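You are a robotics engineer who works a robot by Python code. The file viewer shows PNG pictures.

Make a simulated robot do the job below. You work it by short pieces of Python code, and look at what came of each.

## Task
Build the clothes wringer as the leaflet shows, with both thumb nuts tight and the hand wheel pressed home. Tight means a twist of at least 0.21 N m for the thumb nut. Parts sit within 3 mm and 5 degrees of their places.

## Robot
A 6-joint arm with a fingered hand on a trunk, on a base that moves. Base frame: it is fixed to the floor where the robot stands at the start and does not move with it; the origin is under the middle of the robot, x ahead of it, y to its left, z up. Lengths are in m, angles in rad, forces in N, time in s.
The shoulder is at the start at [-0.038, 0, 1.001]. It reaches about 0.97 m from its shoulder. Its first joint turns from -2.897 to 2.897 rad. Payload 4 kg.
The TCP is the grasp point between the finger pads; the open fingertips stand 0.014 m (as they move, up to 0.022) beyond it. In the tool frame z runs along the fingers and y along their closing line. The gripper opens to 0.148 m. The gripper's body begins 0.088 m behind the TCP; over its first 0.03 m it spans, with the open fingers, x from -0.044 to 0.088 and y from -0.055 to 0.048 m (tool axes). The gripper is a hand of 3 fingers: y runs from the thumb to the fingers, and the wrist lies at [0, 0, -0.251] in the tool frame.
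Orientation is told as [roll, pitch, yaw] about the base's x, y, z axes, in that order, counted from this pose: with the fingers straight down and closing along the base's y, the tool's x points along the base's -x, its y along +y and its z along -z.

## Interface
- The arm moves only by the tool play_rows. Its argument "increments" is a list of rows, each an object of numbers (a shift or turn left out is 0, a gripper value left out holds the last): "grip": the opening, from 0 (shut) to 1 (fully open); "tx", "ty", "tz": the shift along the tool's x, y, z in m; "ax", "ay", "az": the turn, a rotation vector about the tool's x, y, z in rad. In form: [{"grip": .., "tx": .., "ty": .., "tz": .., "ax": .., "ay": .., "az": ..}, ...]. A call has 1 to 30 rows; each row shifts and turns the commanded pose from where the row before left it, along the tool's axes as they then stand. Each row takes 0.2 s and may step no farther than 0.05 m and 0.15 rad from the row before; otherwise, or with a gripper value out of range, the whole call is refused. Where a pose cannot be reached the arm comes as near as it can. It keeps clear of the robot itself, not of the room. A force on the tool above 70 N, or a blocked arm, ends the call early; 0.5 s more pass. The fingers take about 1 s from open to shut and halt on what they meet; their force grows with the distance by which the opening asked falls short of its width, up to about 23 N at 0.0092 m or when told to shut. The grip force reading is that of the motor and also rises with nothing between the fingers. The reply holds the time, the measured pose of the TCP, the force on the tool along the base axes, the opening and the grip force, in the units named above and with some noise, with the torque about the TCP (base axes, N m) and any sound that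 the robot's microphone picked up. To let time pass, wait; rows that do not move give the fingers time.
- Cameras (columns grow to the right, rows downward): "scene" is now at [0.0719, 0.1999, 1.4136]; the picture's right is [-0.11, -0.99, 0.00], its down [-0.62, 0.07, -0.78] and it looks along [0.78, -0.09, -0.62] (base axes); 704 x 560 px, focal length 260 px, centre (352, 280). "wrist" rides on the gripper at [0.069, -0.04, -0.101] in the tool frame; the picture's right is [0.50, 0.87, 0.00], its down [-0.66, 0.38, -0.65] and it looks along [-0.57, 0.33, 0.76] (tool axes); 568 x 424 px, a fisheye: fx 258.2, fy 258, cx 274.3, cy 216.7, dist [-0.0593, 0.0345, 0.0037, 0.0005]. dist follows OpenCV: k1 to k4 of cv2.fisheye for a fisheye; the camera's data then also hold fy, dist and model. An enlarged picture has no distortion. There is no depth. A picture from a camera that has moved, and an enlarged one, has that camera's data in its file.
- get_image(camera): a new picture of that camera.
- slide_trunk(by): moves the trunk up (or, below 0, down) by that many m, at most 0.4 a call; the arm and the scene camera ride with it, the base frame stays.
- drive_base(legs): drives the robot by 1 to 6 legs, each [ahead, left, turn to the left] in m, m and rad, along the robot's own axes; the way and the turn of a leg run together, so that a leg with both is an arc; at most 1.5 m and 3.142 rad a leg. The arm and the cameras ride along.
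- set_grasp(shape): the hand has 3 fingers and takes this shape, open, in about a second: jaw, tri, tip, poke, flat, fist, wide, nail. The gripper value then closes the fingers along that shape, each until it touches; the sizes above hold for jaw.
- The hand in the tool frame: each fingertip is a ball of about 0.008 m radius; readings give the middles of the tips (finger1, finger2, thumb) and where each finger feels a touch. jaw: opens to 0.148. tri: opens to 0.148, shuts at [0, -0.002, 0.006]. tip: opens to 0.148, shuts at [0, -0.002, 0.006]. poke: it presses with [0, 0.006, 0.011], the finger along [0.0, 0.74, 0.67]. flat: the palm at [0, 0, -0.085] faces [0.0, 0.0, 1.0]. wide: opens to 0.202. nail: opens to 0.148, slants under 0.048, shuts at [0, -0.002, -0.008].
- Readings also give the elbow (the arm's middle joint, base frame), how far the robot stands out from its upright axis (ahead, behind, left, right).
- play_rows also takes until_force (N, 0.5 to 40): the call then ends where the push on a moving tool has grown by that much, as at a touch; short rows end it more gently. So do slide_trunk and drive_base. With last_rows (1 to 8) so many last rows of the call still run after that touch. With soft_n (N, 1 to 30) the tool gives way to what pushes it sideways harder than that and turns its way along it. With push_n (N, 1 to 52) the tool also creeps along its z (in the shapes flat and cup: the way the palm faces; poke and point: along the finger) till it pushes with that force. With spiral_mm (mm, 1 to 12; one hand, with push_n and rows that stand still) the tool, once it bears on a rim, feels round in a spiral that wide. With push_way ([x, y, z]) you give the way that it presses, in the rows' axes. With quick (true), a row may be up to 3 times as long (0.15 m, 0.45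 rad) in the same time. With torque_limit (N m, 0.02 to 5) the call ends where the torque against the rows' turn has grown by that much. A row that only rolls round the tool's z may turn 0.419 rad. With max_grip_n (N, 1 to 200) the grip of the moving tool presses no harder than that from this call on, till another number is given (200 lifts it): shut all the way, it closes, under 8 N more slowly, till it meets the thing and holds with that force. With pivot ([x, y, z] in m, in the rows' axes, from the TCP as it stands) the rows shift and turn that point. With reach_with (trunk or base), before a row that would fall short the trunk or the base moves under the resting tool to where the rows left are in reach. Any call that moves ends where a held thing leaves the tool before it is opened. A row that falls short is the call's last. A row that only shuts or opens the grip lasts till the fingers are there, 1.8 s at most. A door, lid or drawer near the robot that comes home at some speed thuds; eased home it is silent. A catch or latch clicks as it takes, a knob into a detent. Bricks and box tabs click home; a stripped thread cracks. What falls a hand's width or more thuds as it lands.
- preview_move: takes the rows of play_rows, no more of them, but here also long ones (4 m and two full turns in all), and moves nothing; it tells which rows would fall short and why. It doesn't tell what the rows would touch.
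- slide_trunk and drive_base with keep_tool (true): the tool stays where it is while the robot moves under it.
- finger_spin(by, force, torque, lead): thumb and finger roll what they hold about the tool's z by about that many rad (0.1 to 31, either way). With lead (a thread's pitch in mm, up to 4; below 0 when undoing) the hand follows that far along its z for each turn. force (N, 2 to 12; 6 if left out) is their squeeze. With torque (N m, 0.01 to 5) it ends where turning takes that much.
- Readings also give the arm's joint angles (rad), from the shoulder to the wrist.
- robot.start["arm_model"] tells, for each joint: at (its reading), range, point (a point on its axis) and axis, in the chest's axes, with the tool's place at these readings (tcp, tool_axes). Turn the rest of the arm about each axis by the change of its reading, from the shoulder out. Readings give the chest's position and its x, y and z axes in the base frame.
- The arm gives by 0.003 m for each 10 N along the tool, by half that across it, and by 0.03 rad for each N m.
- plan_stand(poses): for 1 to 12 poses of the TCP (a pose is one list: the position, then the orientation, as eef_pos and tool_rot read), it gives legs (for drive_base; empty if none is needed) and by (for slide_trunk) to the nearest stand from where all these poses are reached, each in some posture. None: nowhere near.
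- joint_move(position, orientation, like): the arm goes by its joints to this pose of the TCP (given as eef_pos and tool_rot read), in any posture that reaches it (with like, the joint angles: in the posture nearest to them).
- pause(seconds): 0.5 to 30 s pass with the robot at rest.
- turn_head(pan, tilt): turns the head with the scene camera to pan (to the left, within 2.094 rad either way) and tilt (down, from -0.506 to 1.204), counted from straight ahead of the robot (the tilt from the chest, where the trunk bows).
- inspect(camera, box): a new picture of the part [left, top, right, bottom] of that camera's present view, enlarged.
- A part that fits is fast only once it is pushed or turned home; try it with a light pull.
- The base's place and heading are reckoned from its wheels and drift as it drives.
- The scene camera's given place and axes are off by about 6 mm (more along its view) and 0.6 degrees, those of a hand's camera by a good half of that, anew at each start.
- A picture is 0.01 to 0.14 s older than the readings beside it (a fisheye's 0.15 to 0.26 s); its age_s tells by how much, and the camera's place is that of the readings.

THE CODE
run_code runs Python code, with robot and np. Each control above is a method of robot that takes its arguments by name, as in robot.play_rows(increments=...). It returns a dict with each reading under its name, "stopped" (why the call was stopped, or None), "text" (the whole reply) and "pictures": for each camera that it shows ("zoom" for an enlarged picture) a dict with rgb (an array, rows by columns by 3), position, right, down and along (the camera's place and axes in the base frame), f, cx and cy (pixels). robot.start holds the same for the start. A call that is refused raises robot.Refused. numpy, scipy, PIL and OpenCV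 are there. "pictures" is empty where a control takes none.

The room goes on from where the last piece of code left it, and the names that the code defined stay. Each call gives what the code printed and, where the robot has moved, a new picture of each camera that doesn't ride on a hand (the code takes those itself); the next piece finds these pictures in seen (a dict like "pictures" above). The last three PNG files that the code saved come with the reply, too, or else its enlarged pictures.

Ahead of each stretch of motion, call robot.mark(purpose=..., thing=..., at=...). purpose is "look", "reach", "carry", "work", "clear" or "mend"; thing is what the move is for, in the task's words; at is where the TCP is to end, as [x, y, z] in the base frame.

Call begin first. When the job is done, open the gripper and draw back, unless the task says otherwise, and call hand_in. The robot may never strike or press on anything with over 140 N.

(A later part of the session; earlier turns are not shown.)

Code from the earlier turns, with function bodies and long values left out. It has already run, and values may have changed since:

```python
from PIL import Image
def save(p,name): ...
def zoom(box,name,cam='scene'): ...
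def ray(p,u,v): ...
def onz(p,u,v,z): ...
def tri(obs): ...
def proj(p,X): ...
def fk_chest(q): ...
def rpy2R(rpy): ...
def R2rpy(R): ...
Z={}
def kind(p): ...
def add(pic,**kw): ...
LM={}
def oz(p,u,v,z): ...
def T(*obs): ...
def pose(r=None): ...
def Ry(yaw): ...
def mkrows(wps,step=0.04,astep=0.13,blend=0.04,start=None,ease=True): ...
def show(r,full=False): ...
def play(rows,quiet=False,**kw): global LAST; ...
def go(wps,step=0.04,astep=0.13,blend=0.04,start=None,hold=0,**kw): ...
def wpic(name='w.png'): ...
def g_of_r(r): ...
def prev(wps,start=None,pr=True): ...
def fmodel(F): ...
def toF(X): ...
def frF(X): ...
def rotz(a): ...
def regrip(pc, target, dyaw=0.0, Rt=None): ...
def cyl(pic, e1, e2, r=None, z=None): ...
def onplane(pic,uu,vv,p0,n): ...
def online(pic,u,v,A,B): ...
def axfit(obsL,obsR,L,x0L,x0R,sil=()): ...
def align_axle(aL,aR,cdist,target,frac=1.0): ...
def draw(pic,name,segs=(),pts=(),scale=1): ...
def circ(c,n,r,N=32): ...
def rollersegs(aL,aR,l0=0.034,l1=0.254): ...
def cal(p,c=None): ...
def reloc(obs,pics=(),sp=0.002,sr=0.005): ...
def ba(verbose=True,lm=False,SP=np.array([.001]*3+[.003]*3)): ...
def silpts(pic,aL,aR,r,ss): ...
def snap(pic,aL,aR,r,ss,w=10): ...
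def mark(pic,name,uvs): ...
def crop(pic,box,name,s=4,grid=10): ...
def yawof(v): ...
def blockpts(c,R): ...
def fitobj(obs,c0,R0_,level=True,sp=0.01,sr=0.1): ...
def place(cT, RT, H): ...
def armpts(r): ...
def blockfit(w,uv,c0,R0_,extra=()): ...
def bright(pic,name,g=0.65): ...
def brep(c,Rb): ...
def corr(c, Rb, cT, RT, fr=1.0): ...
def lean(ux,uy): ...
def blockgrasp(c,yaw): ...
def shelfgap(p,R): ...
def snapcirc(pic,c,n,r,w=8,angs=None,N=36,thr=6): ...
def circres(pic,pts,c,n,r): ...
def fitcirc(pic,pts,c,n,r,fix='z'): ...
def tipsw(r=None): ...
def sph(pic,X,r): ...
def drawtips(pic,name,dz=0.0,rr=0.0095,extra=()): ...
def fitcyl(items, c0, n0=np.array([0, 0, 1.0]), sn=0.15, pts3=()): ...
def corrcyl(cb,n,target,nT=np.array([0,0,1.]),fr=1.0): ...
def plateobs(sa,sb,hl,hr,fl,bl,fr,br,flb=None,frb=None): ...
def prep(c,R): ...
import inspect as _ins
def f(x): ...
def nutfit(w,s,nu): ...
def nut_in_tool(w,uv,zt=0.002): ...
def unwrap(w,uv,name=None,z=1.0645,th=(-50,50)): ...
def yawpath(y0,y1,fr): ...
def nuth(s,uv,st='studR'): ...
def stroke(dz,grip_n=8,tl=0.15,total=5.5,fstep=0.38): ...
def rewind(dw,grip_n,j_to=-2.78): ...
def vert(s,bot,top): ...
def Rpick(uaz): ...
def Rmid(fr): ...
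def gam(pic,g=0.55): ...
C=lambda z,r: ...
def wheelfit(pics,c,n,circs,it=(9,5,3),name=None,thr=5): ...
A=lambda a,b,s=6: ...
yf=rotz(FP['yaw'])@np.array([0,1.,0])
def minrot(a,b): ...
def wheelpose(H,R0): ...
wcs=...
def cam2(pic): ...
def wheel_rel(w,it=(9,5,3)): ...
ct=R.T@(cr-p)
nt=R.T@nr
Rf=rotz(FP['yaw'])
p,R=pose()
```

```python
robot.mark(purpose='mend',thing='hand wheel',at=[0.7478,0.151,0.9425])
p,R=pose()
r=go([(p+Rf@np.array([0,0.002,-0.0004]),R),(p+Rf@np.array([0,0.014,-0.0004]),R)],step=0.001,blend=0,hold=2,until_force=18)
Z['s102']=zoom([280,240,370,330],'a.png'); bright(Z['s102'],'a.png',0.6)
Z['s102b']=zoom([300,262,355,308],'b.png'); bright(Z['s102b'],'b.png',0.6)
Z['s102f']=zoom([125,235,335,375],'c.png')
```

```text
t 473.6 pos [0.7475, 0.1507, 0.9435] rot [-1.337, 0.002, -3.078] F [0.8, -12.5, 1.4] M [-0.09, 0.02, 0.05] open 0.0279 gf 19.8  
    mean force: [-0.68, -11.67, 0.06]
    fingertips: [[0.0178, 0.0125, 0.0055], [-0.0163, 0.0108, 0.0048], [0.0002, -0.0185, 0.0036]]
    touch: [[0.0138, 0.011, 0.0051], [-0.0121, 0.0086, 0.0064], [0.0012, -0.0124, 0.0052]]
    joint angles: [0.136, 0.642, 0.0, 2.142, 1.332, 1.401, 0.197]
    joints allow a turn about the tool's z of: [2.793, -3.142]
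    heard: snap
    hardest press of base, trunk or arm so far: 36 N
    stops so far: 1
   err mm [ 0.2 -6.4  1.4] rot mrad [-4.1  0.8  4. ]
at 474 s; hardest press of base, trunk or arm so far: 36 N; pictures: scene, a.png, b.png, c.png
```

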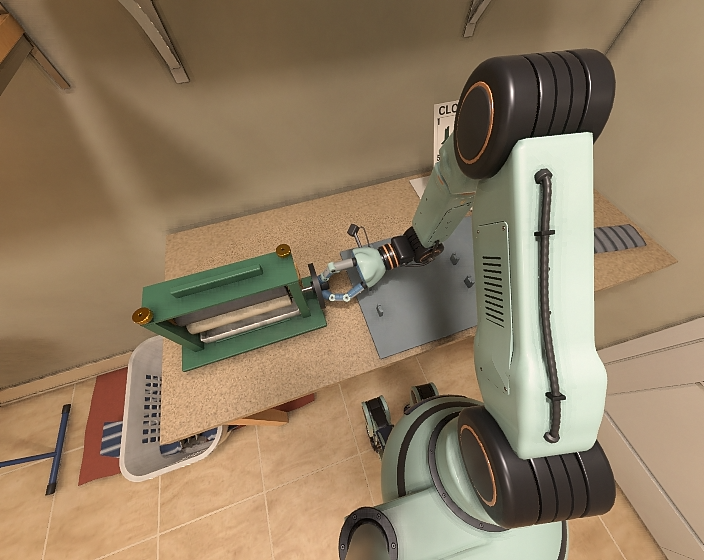

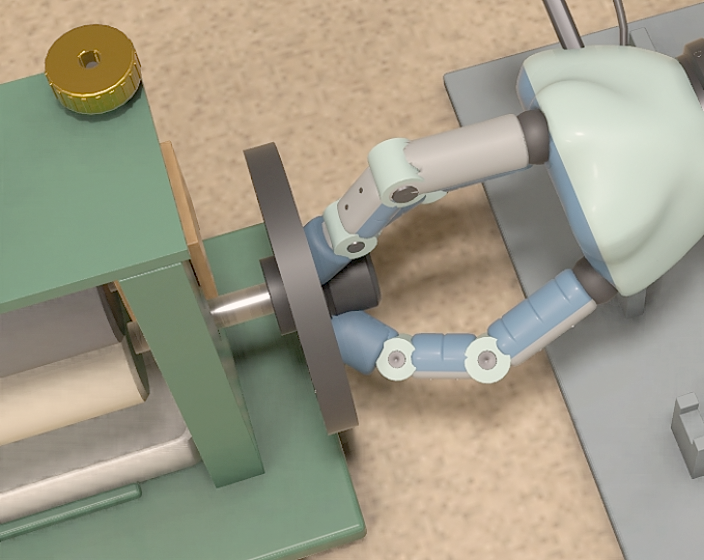

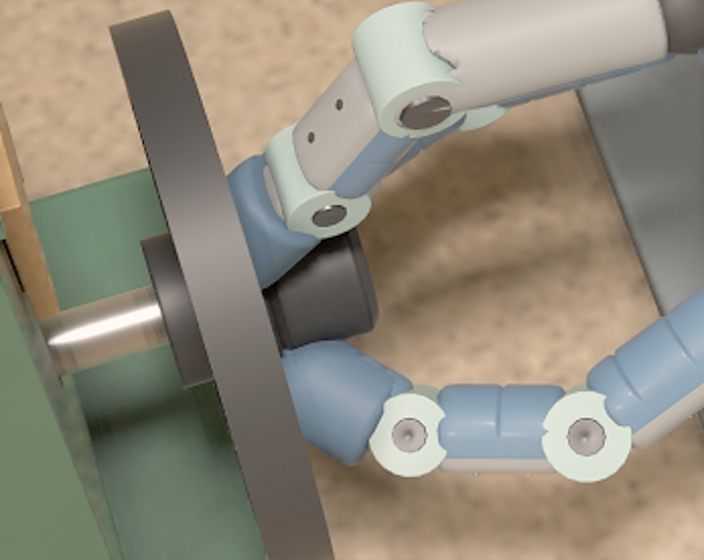

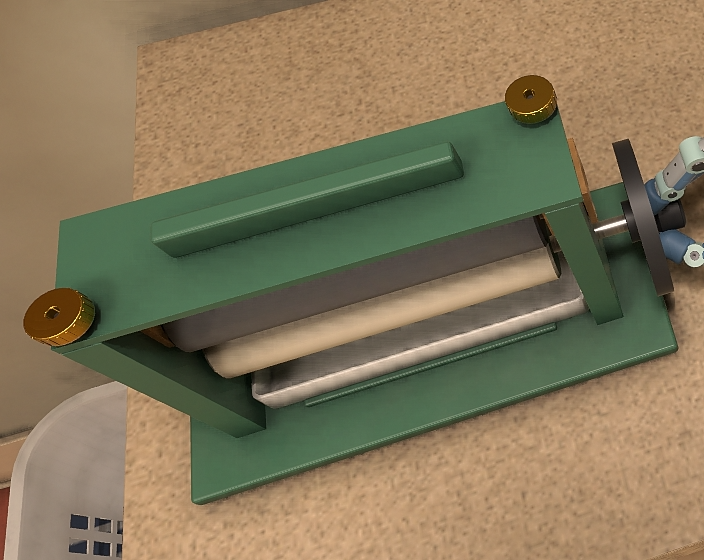

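```python
p,R=pose(); d=R.T@(Rf@np.array([0,-0.0015,0]))
r=play([dict(tx=float(d[0]),ty=float(d[1]),tz=float(d[2]))]*3+[{},{}])
Z['s103']=zoom([280,240,370,330],'a.png'); bright(Z['s103'],'a.png',0.6)
Z['s103f']=zoom([125,235,335,375],'c.png')
Z['s103r']=zoom([270,285,320,325],'b.png'); bright(Z['s103r'],'b.png',0.55)
```

```text
t 474.7 pos [0.7476, 0.1504, 0.9432] rot [-1.342, 0.0, -3.079] F [0.3, -1.9, 2.7] M [0.03, 0.0, -0.01] open 0.0281 gf 20.0  
    mean force: [-1.33, -2.99, 2.81]
    fingertips: [[0.0178, 0.0125, 0.0055], [-0.0163, 0.0108, 0.0048], [0.0002, -0.0185, 0.0036]]
    touch: [[0.0149, 0.0107, 0.0046], [-0.0107, 0.0108, 0.0054], [0.0007, -0.0129, 0.0052]]
    joint angles: [0.138, 0.646, 0.0, 2.14, 1.33, 1.405, 0.195]
    joints allow a turn about the tool's z of: [2.793, -3.142]
    hardest press of base, trunk or arm so far: 36 N
    stops so far: 1
at 475 s; hardest press of base, trunk or arm so far: 36 N; pictures: scene, a.png, c.png, b.png
```

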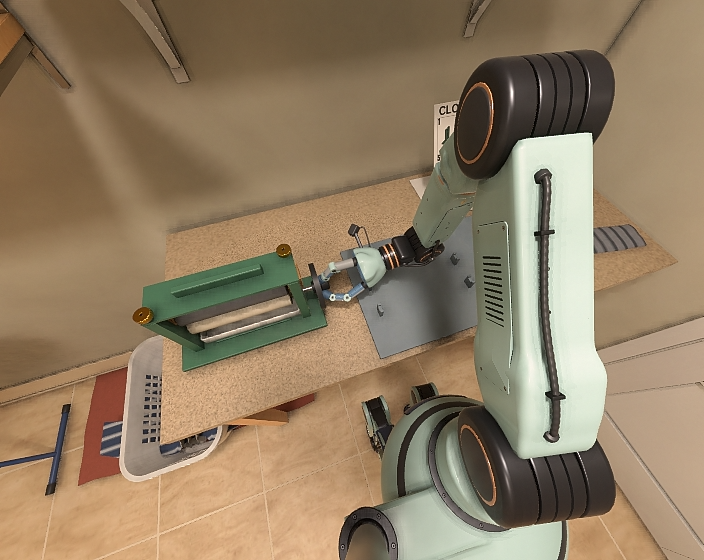

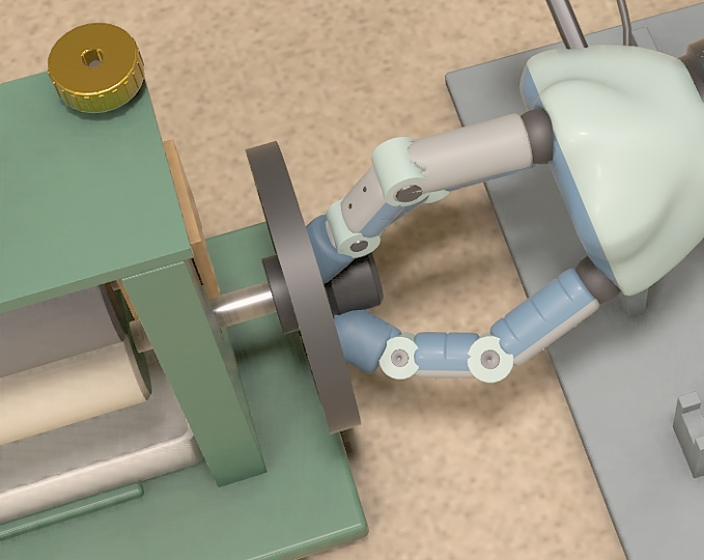

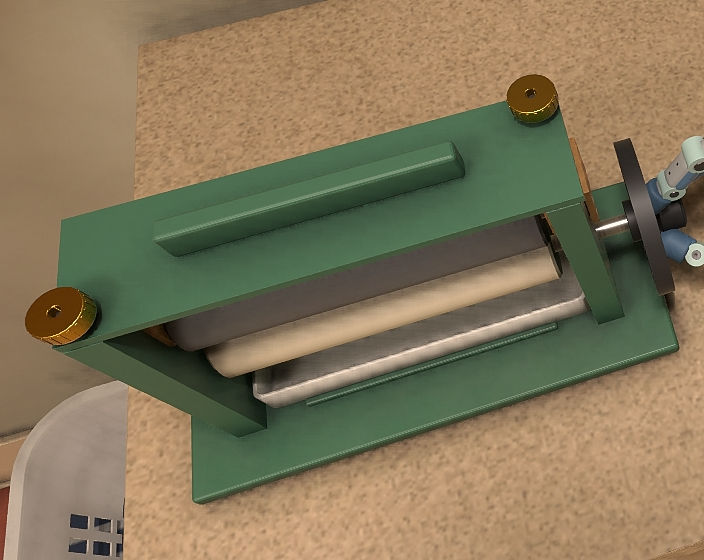

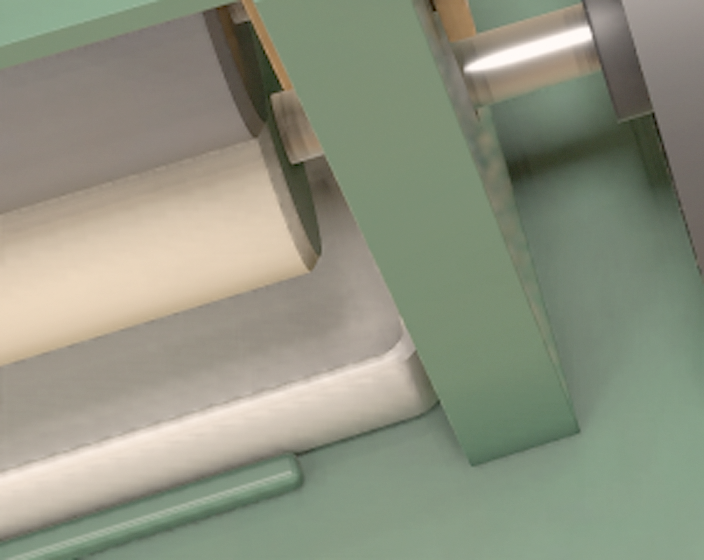

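```python
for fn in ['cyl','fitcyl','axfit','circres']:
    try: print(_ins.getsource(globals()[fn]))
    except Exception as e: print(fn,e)
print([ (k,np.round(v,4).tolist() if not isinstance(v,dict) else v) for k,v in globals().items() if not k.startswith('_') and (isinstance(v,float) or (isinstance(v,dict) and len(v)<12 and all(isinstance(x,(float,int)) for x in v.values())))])
Z['s103l']=zoom([165,312,215,352],'a.png'); bright(Z['s103l'],'a.png',0.5)
Z['w103a']=zoom([95,10,295,210],'c.png','wrist'); bright(Z['w103a'],'c.png',0.5)
```

```text
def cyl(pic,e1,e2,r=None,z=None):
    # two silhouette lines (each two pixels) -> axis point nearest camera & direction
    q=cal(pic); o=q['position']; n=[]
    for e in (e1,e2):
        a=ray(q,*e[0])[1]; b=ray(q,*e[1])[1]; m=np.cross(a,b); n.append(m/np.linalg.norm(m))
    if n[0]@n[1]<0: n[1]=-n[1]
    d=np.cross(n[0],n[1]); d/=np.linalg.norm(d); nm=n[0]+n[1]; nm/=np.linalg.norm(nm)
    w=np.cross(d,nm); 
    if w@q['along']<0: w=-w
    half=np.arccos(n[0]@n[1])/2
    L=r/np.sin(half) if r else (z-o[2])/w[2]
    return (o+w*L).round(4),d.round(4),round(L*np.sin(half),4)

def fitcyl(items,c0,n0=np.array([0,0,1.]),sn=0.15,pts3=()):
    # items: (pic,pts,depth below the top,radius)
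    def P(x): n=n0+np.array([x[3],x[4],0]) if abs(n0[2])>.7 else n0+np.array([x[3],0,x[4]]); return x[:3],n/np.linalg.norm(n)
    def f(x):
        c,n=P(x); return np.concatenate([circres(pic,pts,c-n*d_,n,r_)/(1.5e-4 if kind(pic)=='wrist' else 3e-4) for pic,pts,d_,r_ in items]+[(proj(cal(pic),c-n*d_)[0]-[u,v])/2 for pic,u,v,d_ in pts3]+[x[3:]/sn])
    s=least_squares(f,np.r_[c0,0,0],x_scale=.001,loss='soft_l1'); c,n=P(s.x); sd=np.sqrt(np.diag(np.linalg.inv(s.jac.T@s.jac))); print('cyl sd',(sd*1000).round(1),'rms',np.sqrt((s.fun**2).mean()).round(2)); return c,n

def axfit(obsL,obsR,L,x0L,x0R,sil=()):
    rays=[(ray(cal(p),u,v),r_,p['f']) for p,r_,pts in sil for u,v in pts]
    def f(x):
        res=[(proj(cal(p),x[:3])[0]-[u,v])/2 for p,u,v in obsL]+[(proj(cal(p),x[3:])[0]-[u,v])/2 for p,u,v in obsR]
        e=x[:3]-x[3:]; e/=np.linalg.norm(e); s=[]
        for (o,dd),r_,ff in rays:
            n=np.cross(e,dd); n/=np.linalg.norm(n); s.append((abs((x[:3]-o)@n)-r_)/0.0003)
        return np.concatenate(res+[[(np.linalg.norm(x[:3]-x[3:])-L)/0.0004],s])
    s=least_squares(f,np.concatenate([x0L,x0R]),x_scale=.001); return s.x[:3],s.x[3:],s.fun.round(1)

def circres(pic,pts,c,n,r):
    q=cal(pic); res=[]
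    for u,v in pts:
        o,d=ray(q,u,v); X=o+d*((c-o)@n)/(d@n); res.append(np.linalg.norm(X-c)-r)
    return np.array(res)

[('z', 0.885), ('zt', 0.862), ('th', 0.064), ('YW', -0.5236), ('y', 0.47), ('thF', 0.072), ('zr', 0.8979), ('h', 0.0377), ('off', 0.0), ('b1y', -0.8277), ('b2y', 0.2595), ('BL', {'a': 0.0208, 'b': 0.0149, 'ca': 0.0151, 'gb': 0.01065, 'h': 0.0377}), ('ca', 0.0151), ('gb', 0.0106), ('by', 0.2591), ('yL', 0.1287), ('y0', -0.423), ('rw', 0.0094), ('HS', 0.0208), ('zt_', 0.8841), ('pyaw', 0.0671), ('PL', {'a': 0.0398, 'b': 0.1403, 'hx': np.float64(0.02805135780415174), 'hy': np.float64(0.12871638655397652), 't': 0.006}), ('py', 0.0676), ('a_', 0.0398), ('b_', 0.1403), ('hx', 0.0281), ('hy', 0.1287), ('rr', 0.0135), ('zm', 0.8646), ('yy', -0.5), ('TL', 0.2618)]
at 475 s; hardest press of base, trunk or arm so far: 36 N; pictures: a.png, c.png
```

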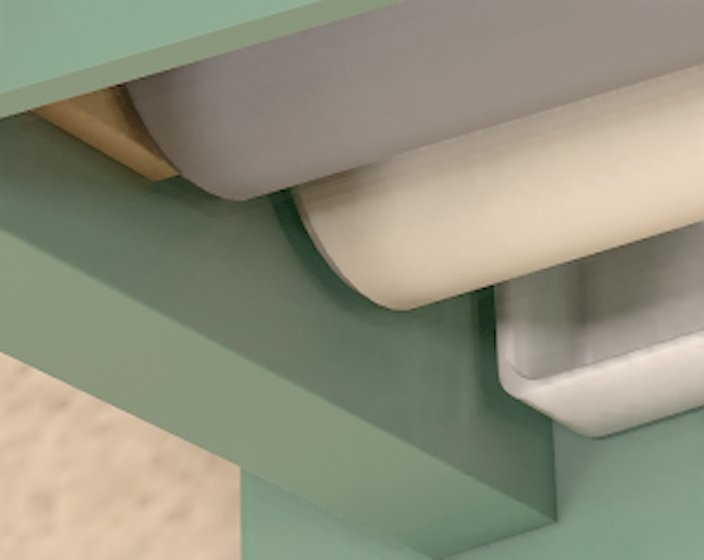

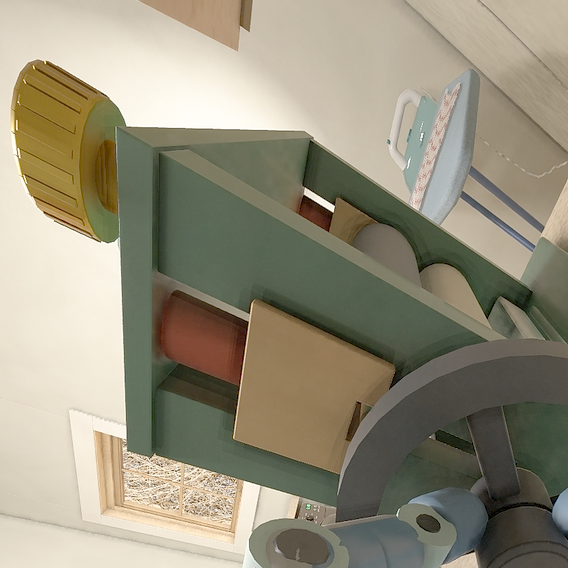

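```python
sr_,sl_=Z['s103r'],Z['s103l']
print({n:proj(cal(sr_),LM[n])[0].round(1).tolist() for n in ['footRi','footRo']},{n:proj(cal(sl_),LM[n])[0].round(1).tolist() for n in ['footLi','footLo']})
reloc([('footRi',sr_,472,464),('footRo',sr_,579,431),('footLi',sl_,556,521)])
def silr(pic,uv,zc,xc=0):
    o,d=ray(cal(pic),*uv); m=np.cross(yf,d); m/=np.linalg.norm(m); return abs((frF([xc,0,zc])-o)@m)
print('cream r',[round(silr(sr_,uv,0.065),4) for uv in ((0,365),(300,274))],[round(silr(sl_,uv,0.065),4) for uv in ((410,308),(703,221))])
def ycyl(pic,uv,zc,r,xc=0):
    o,d=ray(cal(pic),*uv); o=toF(o); d=Rf.T@d; a=d[0]**2+d[2]**2; b=(o[0]-xc)*d[0]+(o[2]-zc)*d[2]; c=(o[0]-xc)**2+(o[2]-zc)**2-r*r
    t=(-b-np.sqrt(max(b*b-a*c,0)))/a; return round((o+t*d)[1],4)
for r_ in (0.02,0.0205,0.021):
    print(r_,'R',[ycyl(sr_,uv,0.065,r_) for uv in ((259,141),(270,185),(285,225),(300,257))],'L',[ycyl(sl_,uv,0.065,r_) for uv in ((299,187),(312,225),(335,265),(365,295))])
print('grey r',[round(silr(sr_,uv,0.106),4) for uv in ((0,214),(250,139))],[round(silr(sl_,uv,0.106),4) for uv in ((245,200),(703,65))])
for zc in (0.105,0.106,0.107):
    print(zc,'R',[ycyl(sr_,uv,zc,0.0205) for uv in ((205,14),(218,65),(235,108))],'L',[ycyl(sl_,uv,zc,0.0205) for uv in ((128,85),(150,132),(185,172))])
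segs=lambda y,zc,r:circ(frF([0,y,zc]),yf,r,64)
draw(gam(sr_),'b.png',segs=[segs(-0.106,0.065,0.0205),segs(-0.106,0.106,0.0205)]); draw(gam(sl_),'a.png',segs=[segs(0.11,0.065,0.0205),segs(0.11,0.106,0.0205)])
```

```text
{'footRi': [473.4, 464.4], 'footRo': [580.6, 430.8]} {'footLi': [558.4, 520.7], 'footLo': [437.1, 558.7]}
reloc [-0.   0.1  0.2  0.   0.4  0. ] [-0.1  0.3  0.1 -0.3  0.  -0. ]
cream r [np.float64(0.0241), np.float64(0.0241)] [np.float64(0.024), np.float64(0.0243)]
0.02 R [np.float64(-0.1052), np.float64(-0.1047), np.float64(-0.1047), np.float64(-0.1043)] L [np.float64(0.1153), np.float64(0.1156), np.float64(0.1162), np.float64(0.1197)]
0.0205 R [np.float64(-0.1053), np.float64(-0.1048), np.float64(-0.1047), np.float64(-0.1043)] L [np.float64(0.115), np.float64(0.1154), np.float64(0.1159), np.float64(0.1177)]
0.021 R [np.float64(-0.1053), np.float64(-0.1048), np.float64(-0.1048), np.float64(-0.1043)] L [np.float64(0.1148), np.float64(0.1152), np.float64(0.1156), np.float64(0.1168)]
grey r [np.float64(0.0204), np.float64(0.0203)] [np.float64(0.0205), np.float64(0.0206)]
0.105 R [np.float64(-0.1063), np.float64(-0.1059), np.float64(-0.106)] L [np.float64(0.1163), np.float64(0.116), np.float64(0.1151)]
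0.106 R [np.float64(-0.1064), np.float64(-0.1059), np.float64(-0.106)] L [np.float64(0.1159), np.float64(0.1156), np.float64(0.1149)]
0.107 R [np.float64(-0.1065), np.float64(-0.106), np.float64(-0.106)] L [np.float64(0.1155), np.float64(0.1153), np.float64(0.1147)]
at 475 s; hardest press of base, trunk or arm so far: 36 N; pictures: b.png, a.png
```

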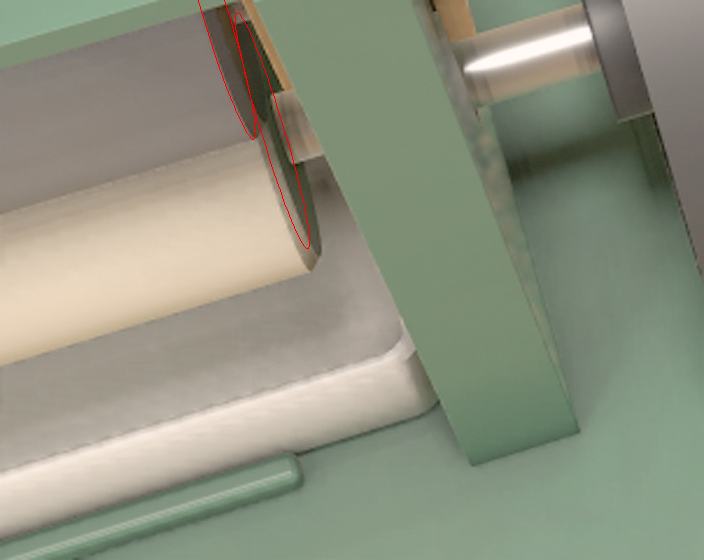

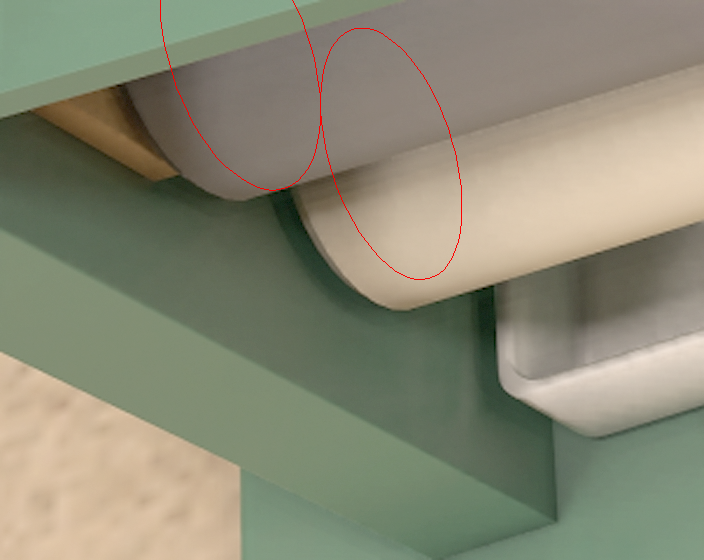

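```python
r_=0.024
print('cream R',[ycyl(sr_,uv,0.065,r_) for uv in ((259,141),(270,185),(285,225),(300,257))],'L',[ycyl(sl_,uv,0.065,r_) for uv in ((299,187),(312,225),(335,265),(365,295))])
print('grey r',[round(silr(sr_,uv,0.113),4) for uv in ((0,214),(250,139))],[round(silr(sl_,uv,0.113),4) for uv in ((245,200),(703,65))])
print('grey R',[ycyl(sr_,uv,0.113,r_) for uv in ((205,14),(218,65),(235,108))],'L',[ycyl(sl_,uv,0.113,r_) for uv in ((128,85),(150,132),(185,172))])
draw(gam(sr_),'b.png',segs=[segs(-0.1052,0.065,r_),segs(-0.1062,0.113,r_)]); draw(gam(sl_),'a.png',segs=[segs(0.1135,0.065,r_),segs(0.1125,0.113,r_)])
a=Image.fromarray(gam(Z['s94'],0.7)['rgb']); b=Image.fromarray(gam(Z['s103f'],0.7)['rgb'])
im=Image.new('RGB',(1200,1000))
for i,x in enumerate((a,b)):
    im.paste(x.crop((140,310,260,410)).resize((600,500),Image.BICUBIC),(0,500*i)); im.paste(x.crop((510,200,630,300)).resize((600,500),Image.BICUBIC),(600,500*i))
im.save('c.png')
```

```text
cream R [np.float64(-0.1056), np.float64(-0.1051), np.float64(-0.1052), np.float64(-0.1053)] L [np.float64(0.1134), np.float64(0.1137), np.float64(0.1138), np.float64(0.1137)]
grey r [np.float64(0.0239), np.float64(0.0237)] [np.float64(0.0239), np.float64(0.024)]
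grey R [np.float64(-0.1073), np.float64(-0.1067), np.float64(-0.1067)] L [np.float64(0.1113), np.float64(0.1116), np.float64(0.1113)]
at 475 s; hardest press of base, trunk or arm so far: 36 N; pictures: b.png, a.png, c.png
```

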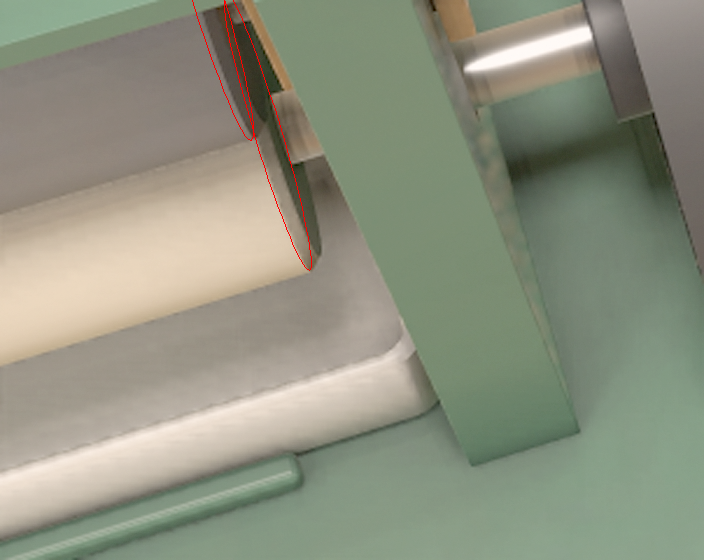

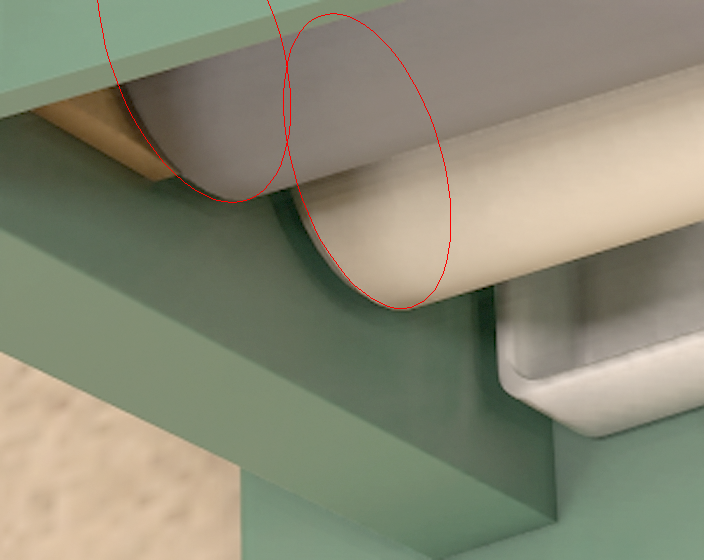

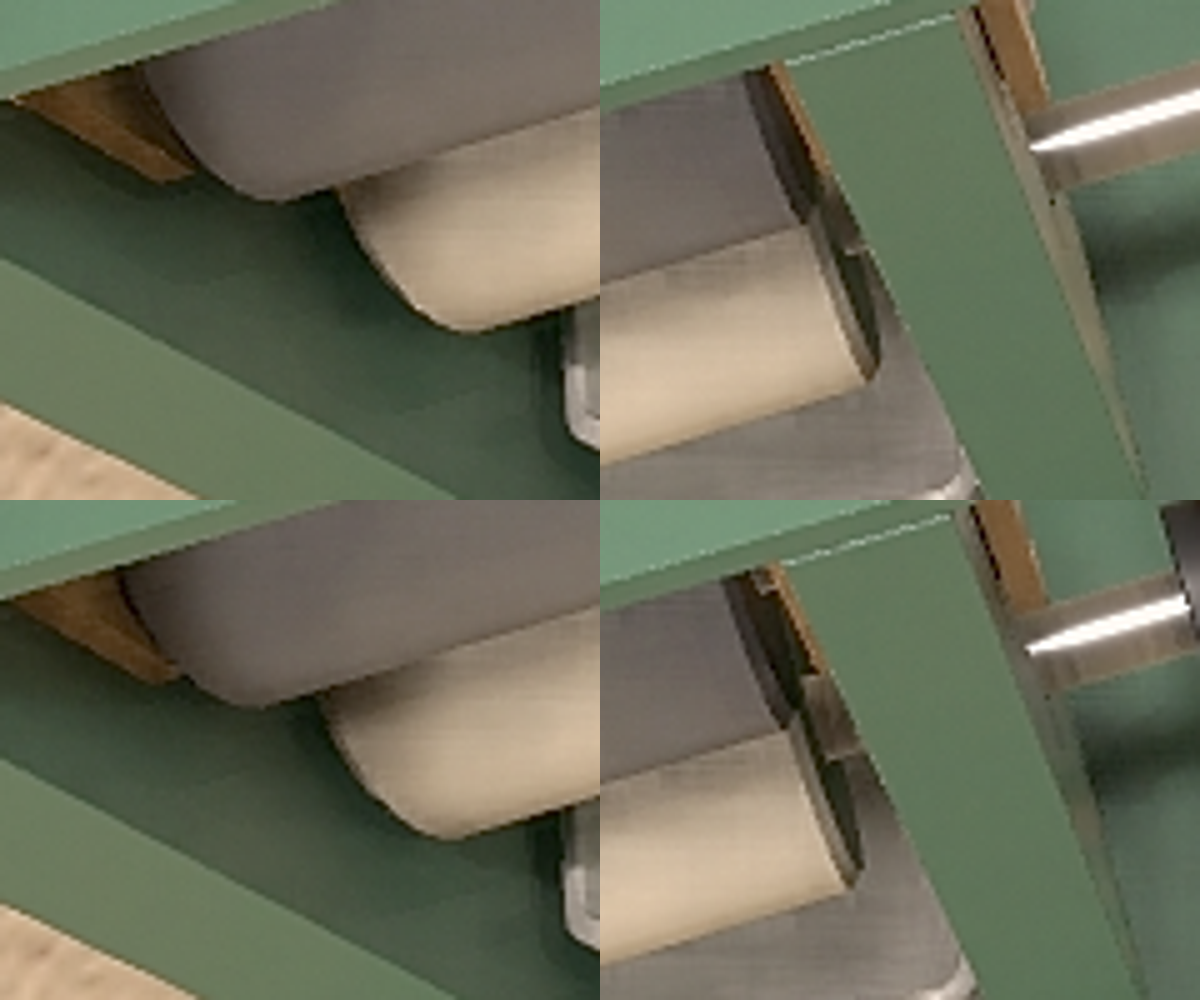

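```python
p,R=pose()
wv=zoom([164,85,384,305],'a.png','wrist'); cr,nr=wheelfit([wv],p+R@ct,R@nt,[wcs],it=(9,5,3)); ct=R.T@(cr-p); nt=R.T@(-yf); print(nt)
def swing(ang,feed,n,pre=0.0):
    rows=[]
    w=np.ones(n); w[0]=w[-1]=0.6; w/=w.sum()
    if pre: rows+=[dict(tx=float(nt[0]*pre),ty=float(nt[1]*pre),tz=float(nt[2]*pre))]
    for k in w:
        d=nt*feed*k; a=-nt*ang*k
        rows.append(dict(tx=float(d[0]),ty=float(d[1]),tz=float(d[2]),ax=float(a[0]),ay=float(a[1]),az=float(a[2])))
    return play(rows+[{},{}],pivot=[float(x) for x in ct])
def rollpos(name='b.png'):
    z=zoom([270,285,320,325],name); bright(z,name,0.55)
    g=gam(z); out=[]
    return z
robot.mark(purpose='mend',thing='roller',at=[0.748,0.147,0.943])
r=swing(0.35,0.0008,5,pre=0.0022)
Z['s104r']=rollpos()
```

```text
wheel c [0.7478 0.1638 0.9386] n [ 0.0667 -0.9978 -0.0039] in tool c [0.001  0.0014 0.0141] n [ 0.004  0.231 -0.973] tilt deg 13.3 res 0.45 83
[ 0.00804209  0.22679805 -0.9739086 ]
t 476.4 pos [0.7486, 0.1497, 0.9427] rot [-1.338, -0.355, -3.083] F [-0.4, 3.1, 3.2] M [0.09, -0.03, 0.02] open 0.0268 gf 20.0  
    mean force: [-0.09, 3.27, 3.29]
    fingertips: [[0.0177, 0.0123, 0.0052], [-0.0163, 0.0108, 0.0048], [-0.0006, -0.0192, 0.005]]
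    touch: [[0.0135, 0.0096, 0.0052], [-0.0109, 0.009, 0.0039], [0.0006, -0.0137, 0.0046]]
    joint angles: [0.131, 0.672, 0.0, 2.068, 1.257, 1.443, 0.595]
    joints allow a turn about the tool's z of: [2.269, -3.491]
    hardest press of base, trunk or arm so far: 36 N
    stops so far: 1
at 476 s; hardest press of base, trunk or arm so far: 36 N; pictures: scene, a.png, b.png
```

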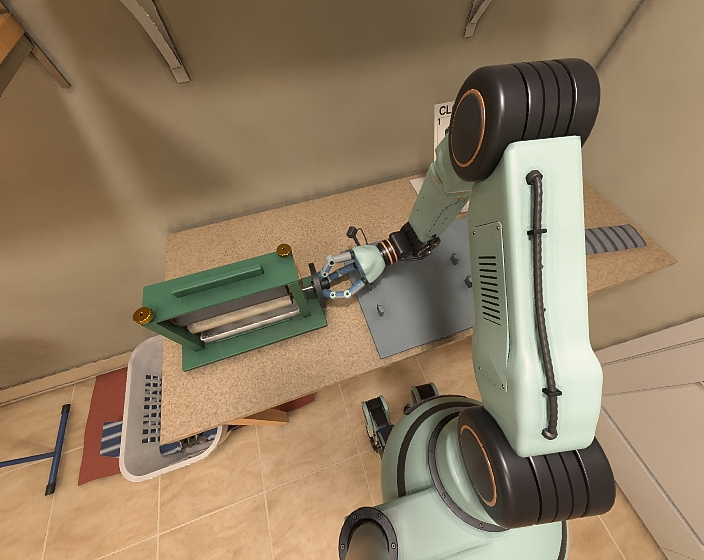

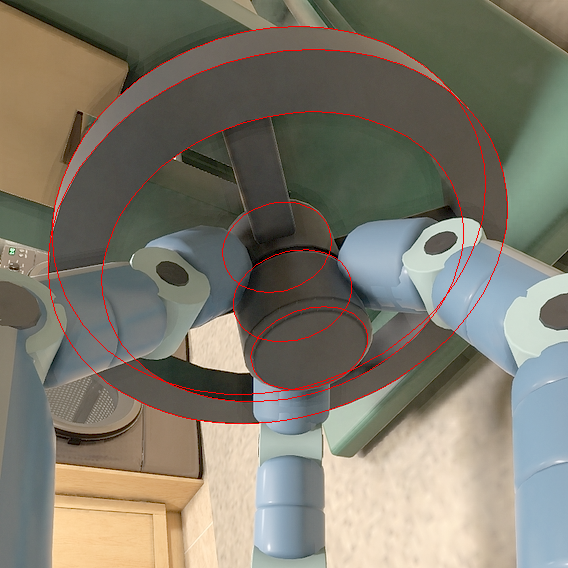

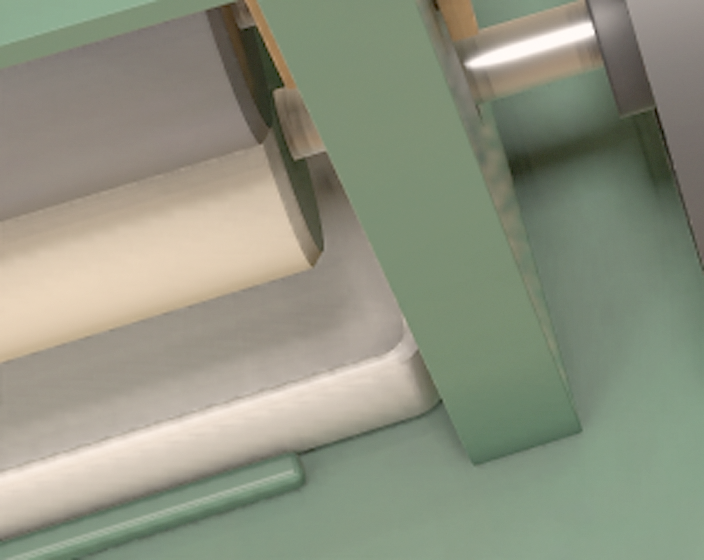

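```python
r=swing(-0.7,0.0007,8)
Z['s105r']=rollpos()
```

```text
t 478.5 pos [0.7454, 0.1493, 0.9416] rot [-1.339, 0.346, -3.08] F [1.0, 3.8, 0.6] M [0.05, 0.06, 0.11] open 0.0263 gf 20.9  
    mean force: [1.01, 4.27, 0.69]
    fingertips: [[0.0167, 0.0137, 0.0051], [-0.0166, 0.0097, 0.0053], [-0.0006, -0.0192, 0.005]]
    touch: [[0.0126, 0.0111, 0.0037], [-0.0123, 0.0069, 0.005], [0.0006, -0.0145, 0.0049]]
    joint angles: [0.154, 0.642, 0.0, 2.201, 1.405, 1.398, -0.211]
    joints allow a turn about the tool's z of: [3.142, -2.793]
    hardest press of base, trunk or arm so far: 36 N
    stops so far: 1
at 479 s; hardest press of base, trunk or arm so far: 36 N; pictures: scene, b.png
```

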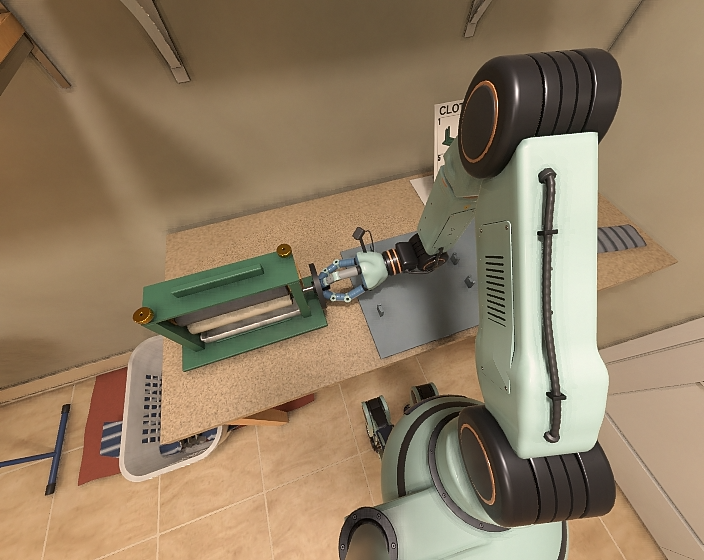

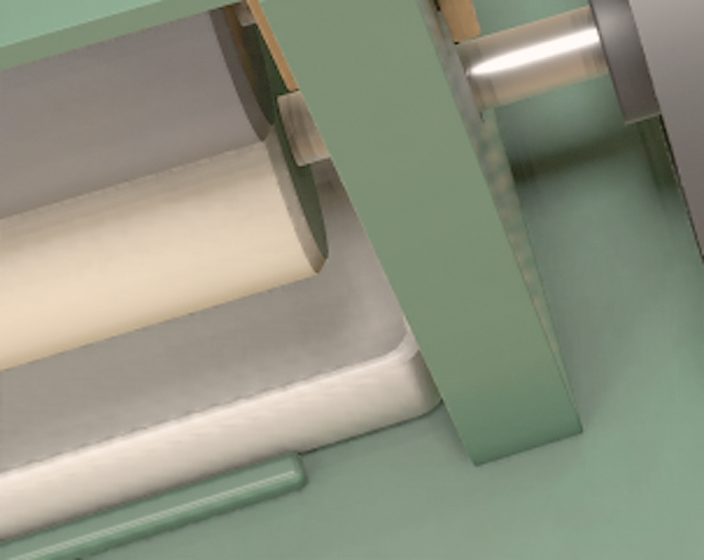

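```python
r=swing(0.85,0.0007,9)
Z['s106r']=rollpos('a.png')
fy=np.array(r['mean force'])@yf; print('pull',fy)
if 'pop' not in r['text'] and not r['stopped']:
    r=swing(-1.0,float(np.clip(0.0010+(4.0-fy)/2000,0.0003,0.002)),10)
    Z['s107r']=rollpos()
```

```text
t 480.9 pos [0.7485, 0.149, 0.9426] rot [-1.333, -0.502, -3.078] F [0.5, 5.0, 2.1] M [0.06, -0.05, -0.01] open 0.0273 gf 20.0  
    mean force: [-1.55, 4.15, 1.95]
    fingertips: [[0.018, 0.0118, 0.0051], [-0.0137, 0.0123, 0.005], [-0.0006, -0.0192, 0.005]]
    touch: [[0.0139, 0.0099, 0.0054], [-0.0117, 0.0085, 0.0037], [0.0006, -0.0141, 0.0052]]
    joint angles: [0.129, 0.689, 0.0, 2.037, 1.225, 1.468, 0.759]
    joints allow a turn about the tool's z of: [2.094, -3.665]
    hardest press of base, trunk or arm so far: 36 N
    stops so far: 1
pull 4.249044515552649
t 483.4 pos [0.7468, 0.1476, 0.9416] rot [-1.341, 0.498, -3.077] F [1.8, 4.0, -1.5] M [-0.02, -0.03, 0.09] open 0.0269 gf 20.0  
    mean force: [2.77, 6.03, -0.74]
    fingertips: [[0.0173, 0.0133, 0.0046], [-0.0145, 0.0112, 0.0052], [-0.0006, -0.0192, 0.005]]
    touch: [[0.013, 0.0111, 0.0043], [-0.0118, 0.0081, 0.0052], [0.0014, -0.0141, 0.0053]]
    joint angles: [0.162, 0.653, 0.0, 2.218, 1.435, 1.41, -0.394]
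    joints allow a turn about the tool's z of: [3.316, -2.618]
    hardest press of base, trunk or arm so far: 36 N
    stops so far: 1
at 483 s; hardest press of base, trunk or arm so far: 36 N; pictures: scene, a.png, b.png
```

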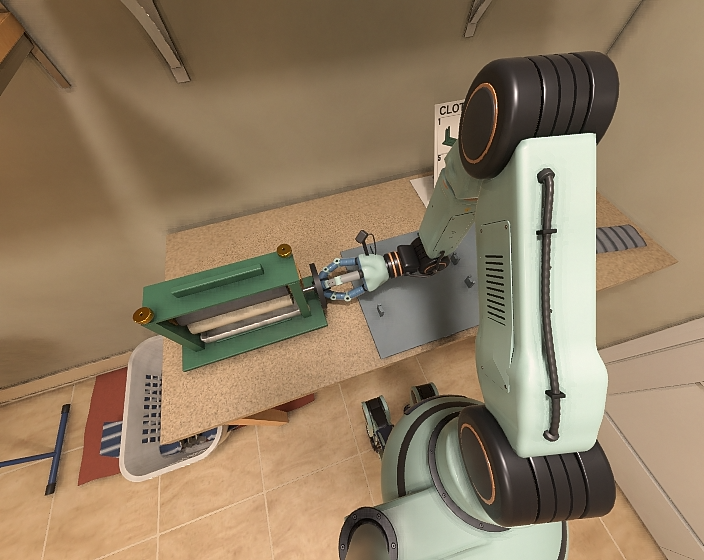

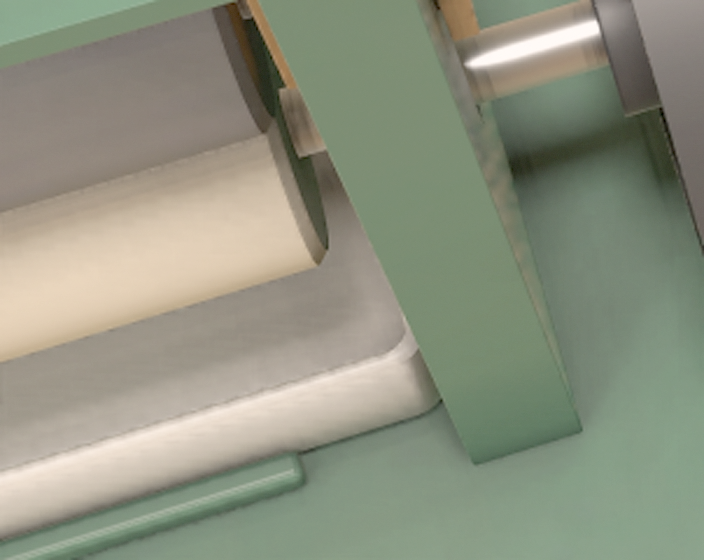

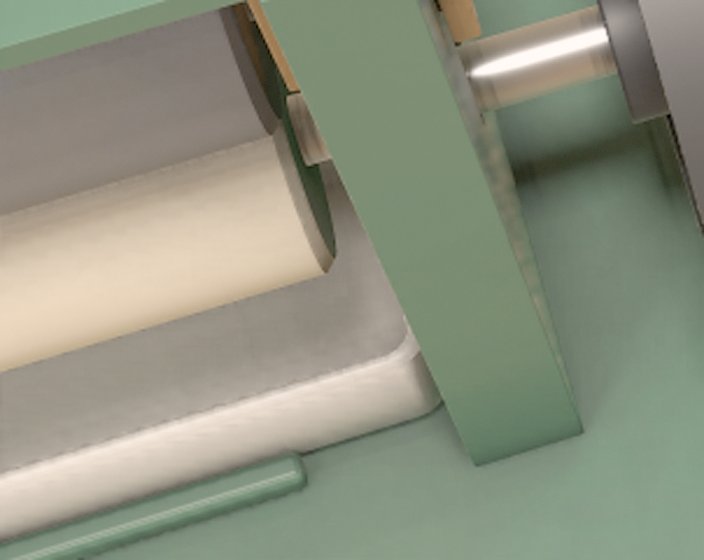

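```python
r=swing(1.0,0.0003,10)
fy=np.array(r['mean force'])@yf; print('pull',fy)
if 'pop' not in r['text'] and not r['stopped']:
    r=swing(-0.5,-0.0008,6)
Z['s108r']=rollpos()
Z['s108l']=zoom([165,312,215,352],'a.png'); bright(Z['s108l'],'a.png',0.5)
Z['s108b']=zoom([300,262,355,308],'c.png'); bright(Z['s108b'],'c.png',0.6)
```

```text
t 485.9 pos [0.7489, 0.148, 0.9416] rot [-1.332, -0.494, -3.079] F [-3.3, 3.3, -1.6] M [0.04, -0.05, 0.06] open 0.0266 gf 20.3  
    mean force: [-2.15, 3.24, -0.78]
    fingertips: [[0.0171, 0.0124, 0.0052], [-0.0149, 0.0121, 0.0053], [-0.0006, -0.0192, 0.005]]
    touch: [[0.0128, 0.0098, 0.0044], [-0.0106, 0.0092, 0.0045], [0.0007, -0.015, 0.0058]]
    joint angles: [0.133, 0.689, 0.0, 2.037, 1.223, 1.466, 0.75]
    joints allow a turn about the tool's z of: [2.094, -3.665]
    hardest press of base, trunk or arm so far: 36 N
    stops so far: 1
pull 3.383659357963986
t 487.6 pos [0.7475, 0.1474, 0.941] rot [-1.338, -0.002, -3.078] F [-0.5, 1.6, -5.3] M [-0.05, 0.04, 0.11] open 0.0266 gf 20.1  
    mean force: [-1.09, 1.63, -5.63]
    fingertips: [[0.0155, 0.0129, 0.0053], [-0.0163, 0.0106, 0.0047], [-0.0006, -0.0192, 0.005]]
    touch: [[0.0121, 0.0103, 0.0044], [-0.0136, 0.0084, 0.0063], [0.0006, -0.0154, 0.0056]]
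    joint angles: [0.148, 0.649, 0.0, 2.136, 1.321, 1.407, 0.195]
    joints allow a turn about the tool's z of: [2.793, -3.142]
    hardest press of base, trunk or arm so far: 36 N
    stops so far: 1
at 488 s; hardest press of base, trunk or arm so far: 36 N; pictures: scene, b.png, a.png, c.png
```

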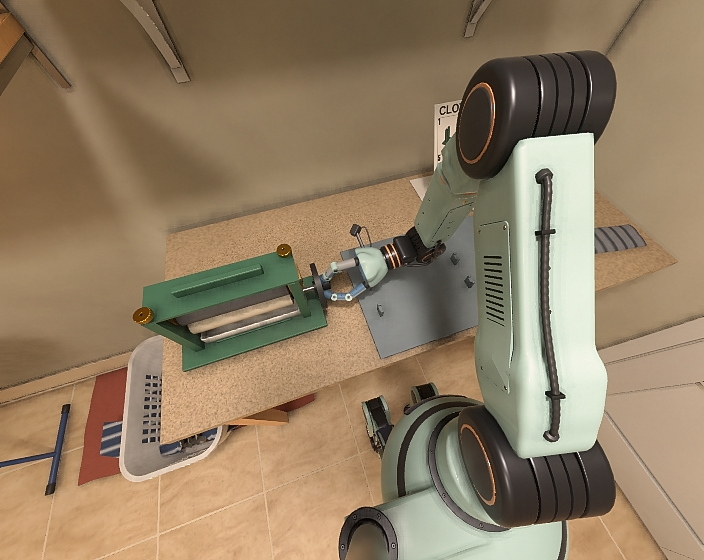

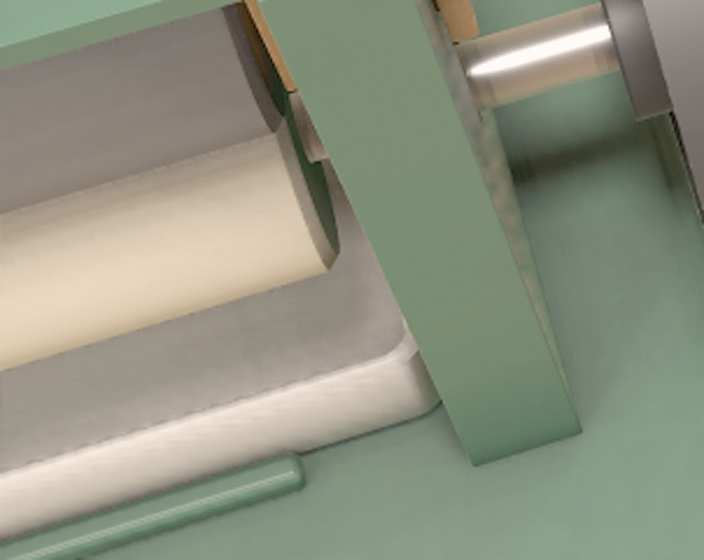

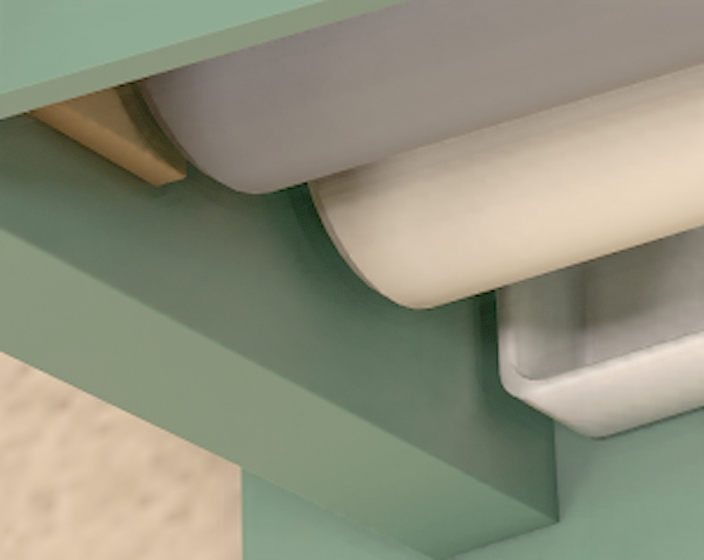

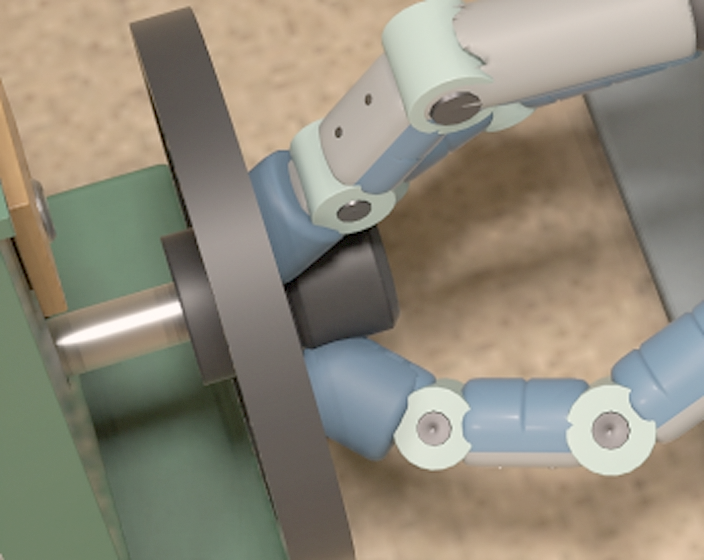

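```python
sr_,sl_=Z['s108r'],Z['s108l']
reloc([('footRi',sr_,475,465),('footRo',sr_,582,432),('footLi',sl_,559,522)])
def endfit(pic,y0,zc,angs):
    g=gam(pic); c=frF([0,y0,zc]); pts=snapcirc(g,c,yf,0.024,w=4,angs=angs,thr=3); return pts
print('cream R',[ycyl(sr_,uv,0.065,0.024,-0.0005) for uv in ((277,135),(288,180),(303,222),(318,254))],'L',[ycyl(sl_,uv,0.065,0.024,-0.0005) for uv in ((318,182),(331,221),(354,262),(384,292))])
print('grey R',[ycyl(sr_,uv,0.113,0.024) for uv in ((223,10),(236,60),(253,103))],'L',[ycyl(sl_,uv,0.113,0.024) for uv in ((145,80),(167,127),(202,167))])
draw(gam(sr_),'b.png',segs=[circ(frF([-0.0005,-0.1082,0.065]),yf,0.024,64),segs(-0.1096,0.113,r_)]); draw(gam(sl_),'a.png',segs=[circ(frF([-0.0005,0.1107,0.065]),yf,0.024,64),segs(0.1087,0.113,r_)])
robot.mark(purpose='work',thing='hand wheel',at=[0.7475,0.148,0.941])
p,R=pose(); d=R.T@(Rf@np.array([0,0.0032,-0.0015]))/3
r=play([dict(tx=float(d[0]),ty=float(d[1]),tz=float(d[2]))]*3+[{},{}])
Z['s109r']=rollpos('c.png')
```

```text
reloc [ 0.  -0.  -0.1  0.1  0.2  0.1] [-0.1  0.3  0.1 -0.3 -0.  -0. ]
cream R [np.float64(-0.1081), np.float64(-0.1076), np.float64(-0.1076), np.float64(-0.1078)] L [np.float64(0.111), np.float64(0.1112), np.float64(0.1113), np.float64(0.1111)]
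grey R [np.float64(-0.1095), np.float64(-0.109), np.float64(-0.109)] L [np.float64(0.1095), np.float64(0.1096), np.float64(0.1092)]
t 488.7 pos [0.7472, 0.1476, 0.9406] rot [-1.338, -0.004, -3.08] F [0.3, -4.9, -2.4] M [0.02, 0.02, 0.12] open 0.0267 gf 19.8  
    mean force: [-0.42, -5.5, -3.65]
    fingertips: [[0.0171, 0.0115, 0.0044], [-0.015, 0.0111, 0.0053], [-0.0006, -0.0192, 0.005]]
    touch: [[0.013, 0.0088, 0.0035], [-0.0132, 0.0067, 0.0061], [0.0014, -0.0148, 0.0049]]
    joint angles: [0.147, 0.651, 0.0, 2.138, 1.325, 1.407, 0.194]
    joints allow a turn about the tool's z of: [2.793, -3.142]
    hardest press of base, trunk or arm so far: 36 N
    stops so far: 1
at 489 s; hardest press of base, trunk or arm so far: 36 N; pictures: scene, b.png, a.png, c.png
```

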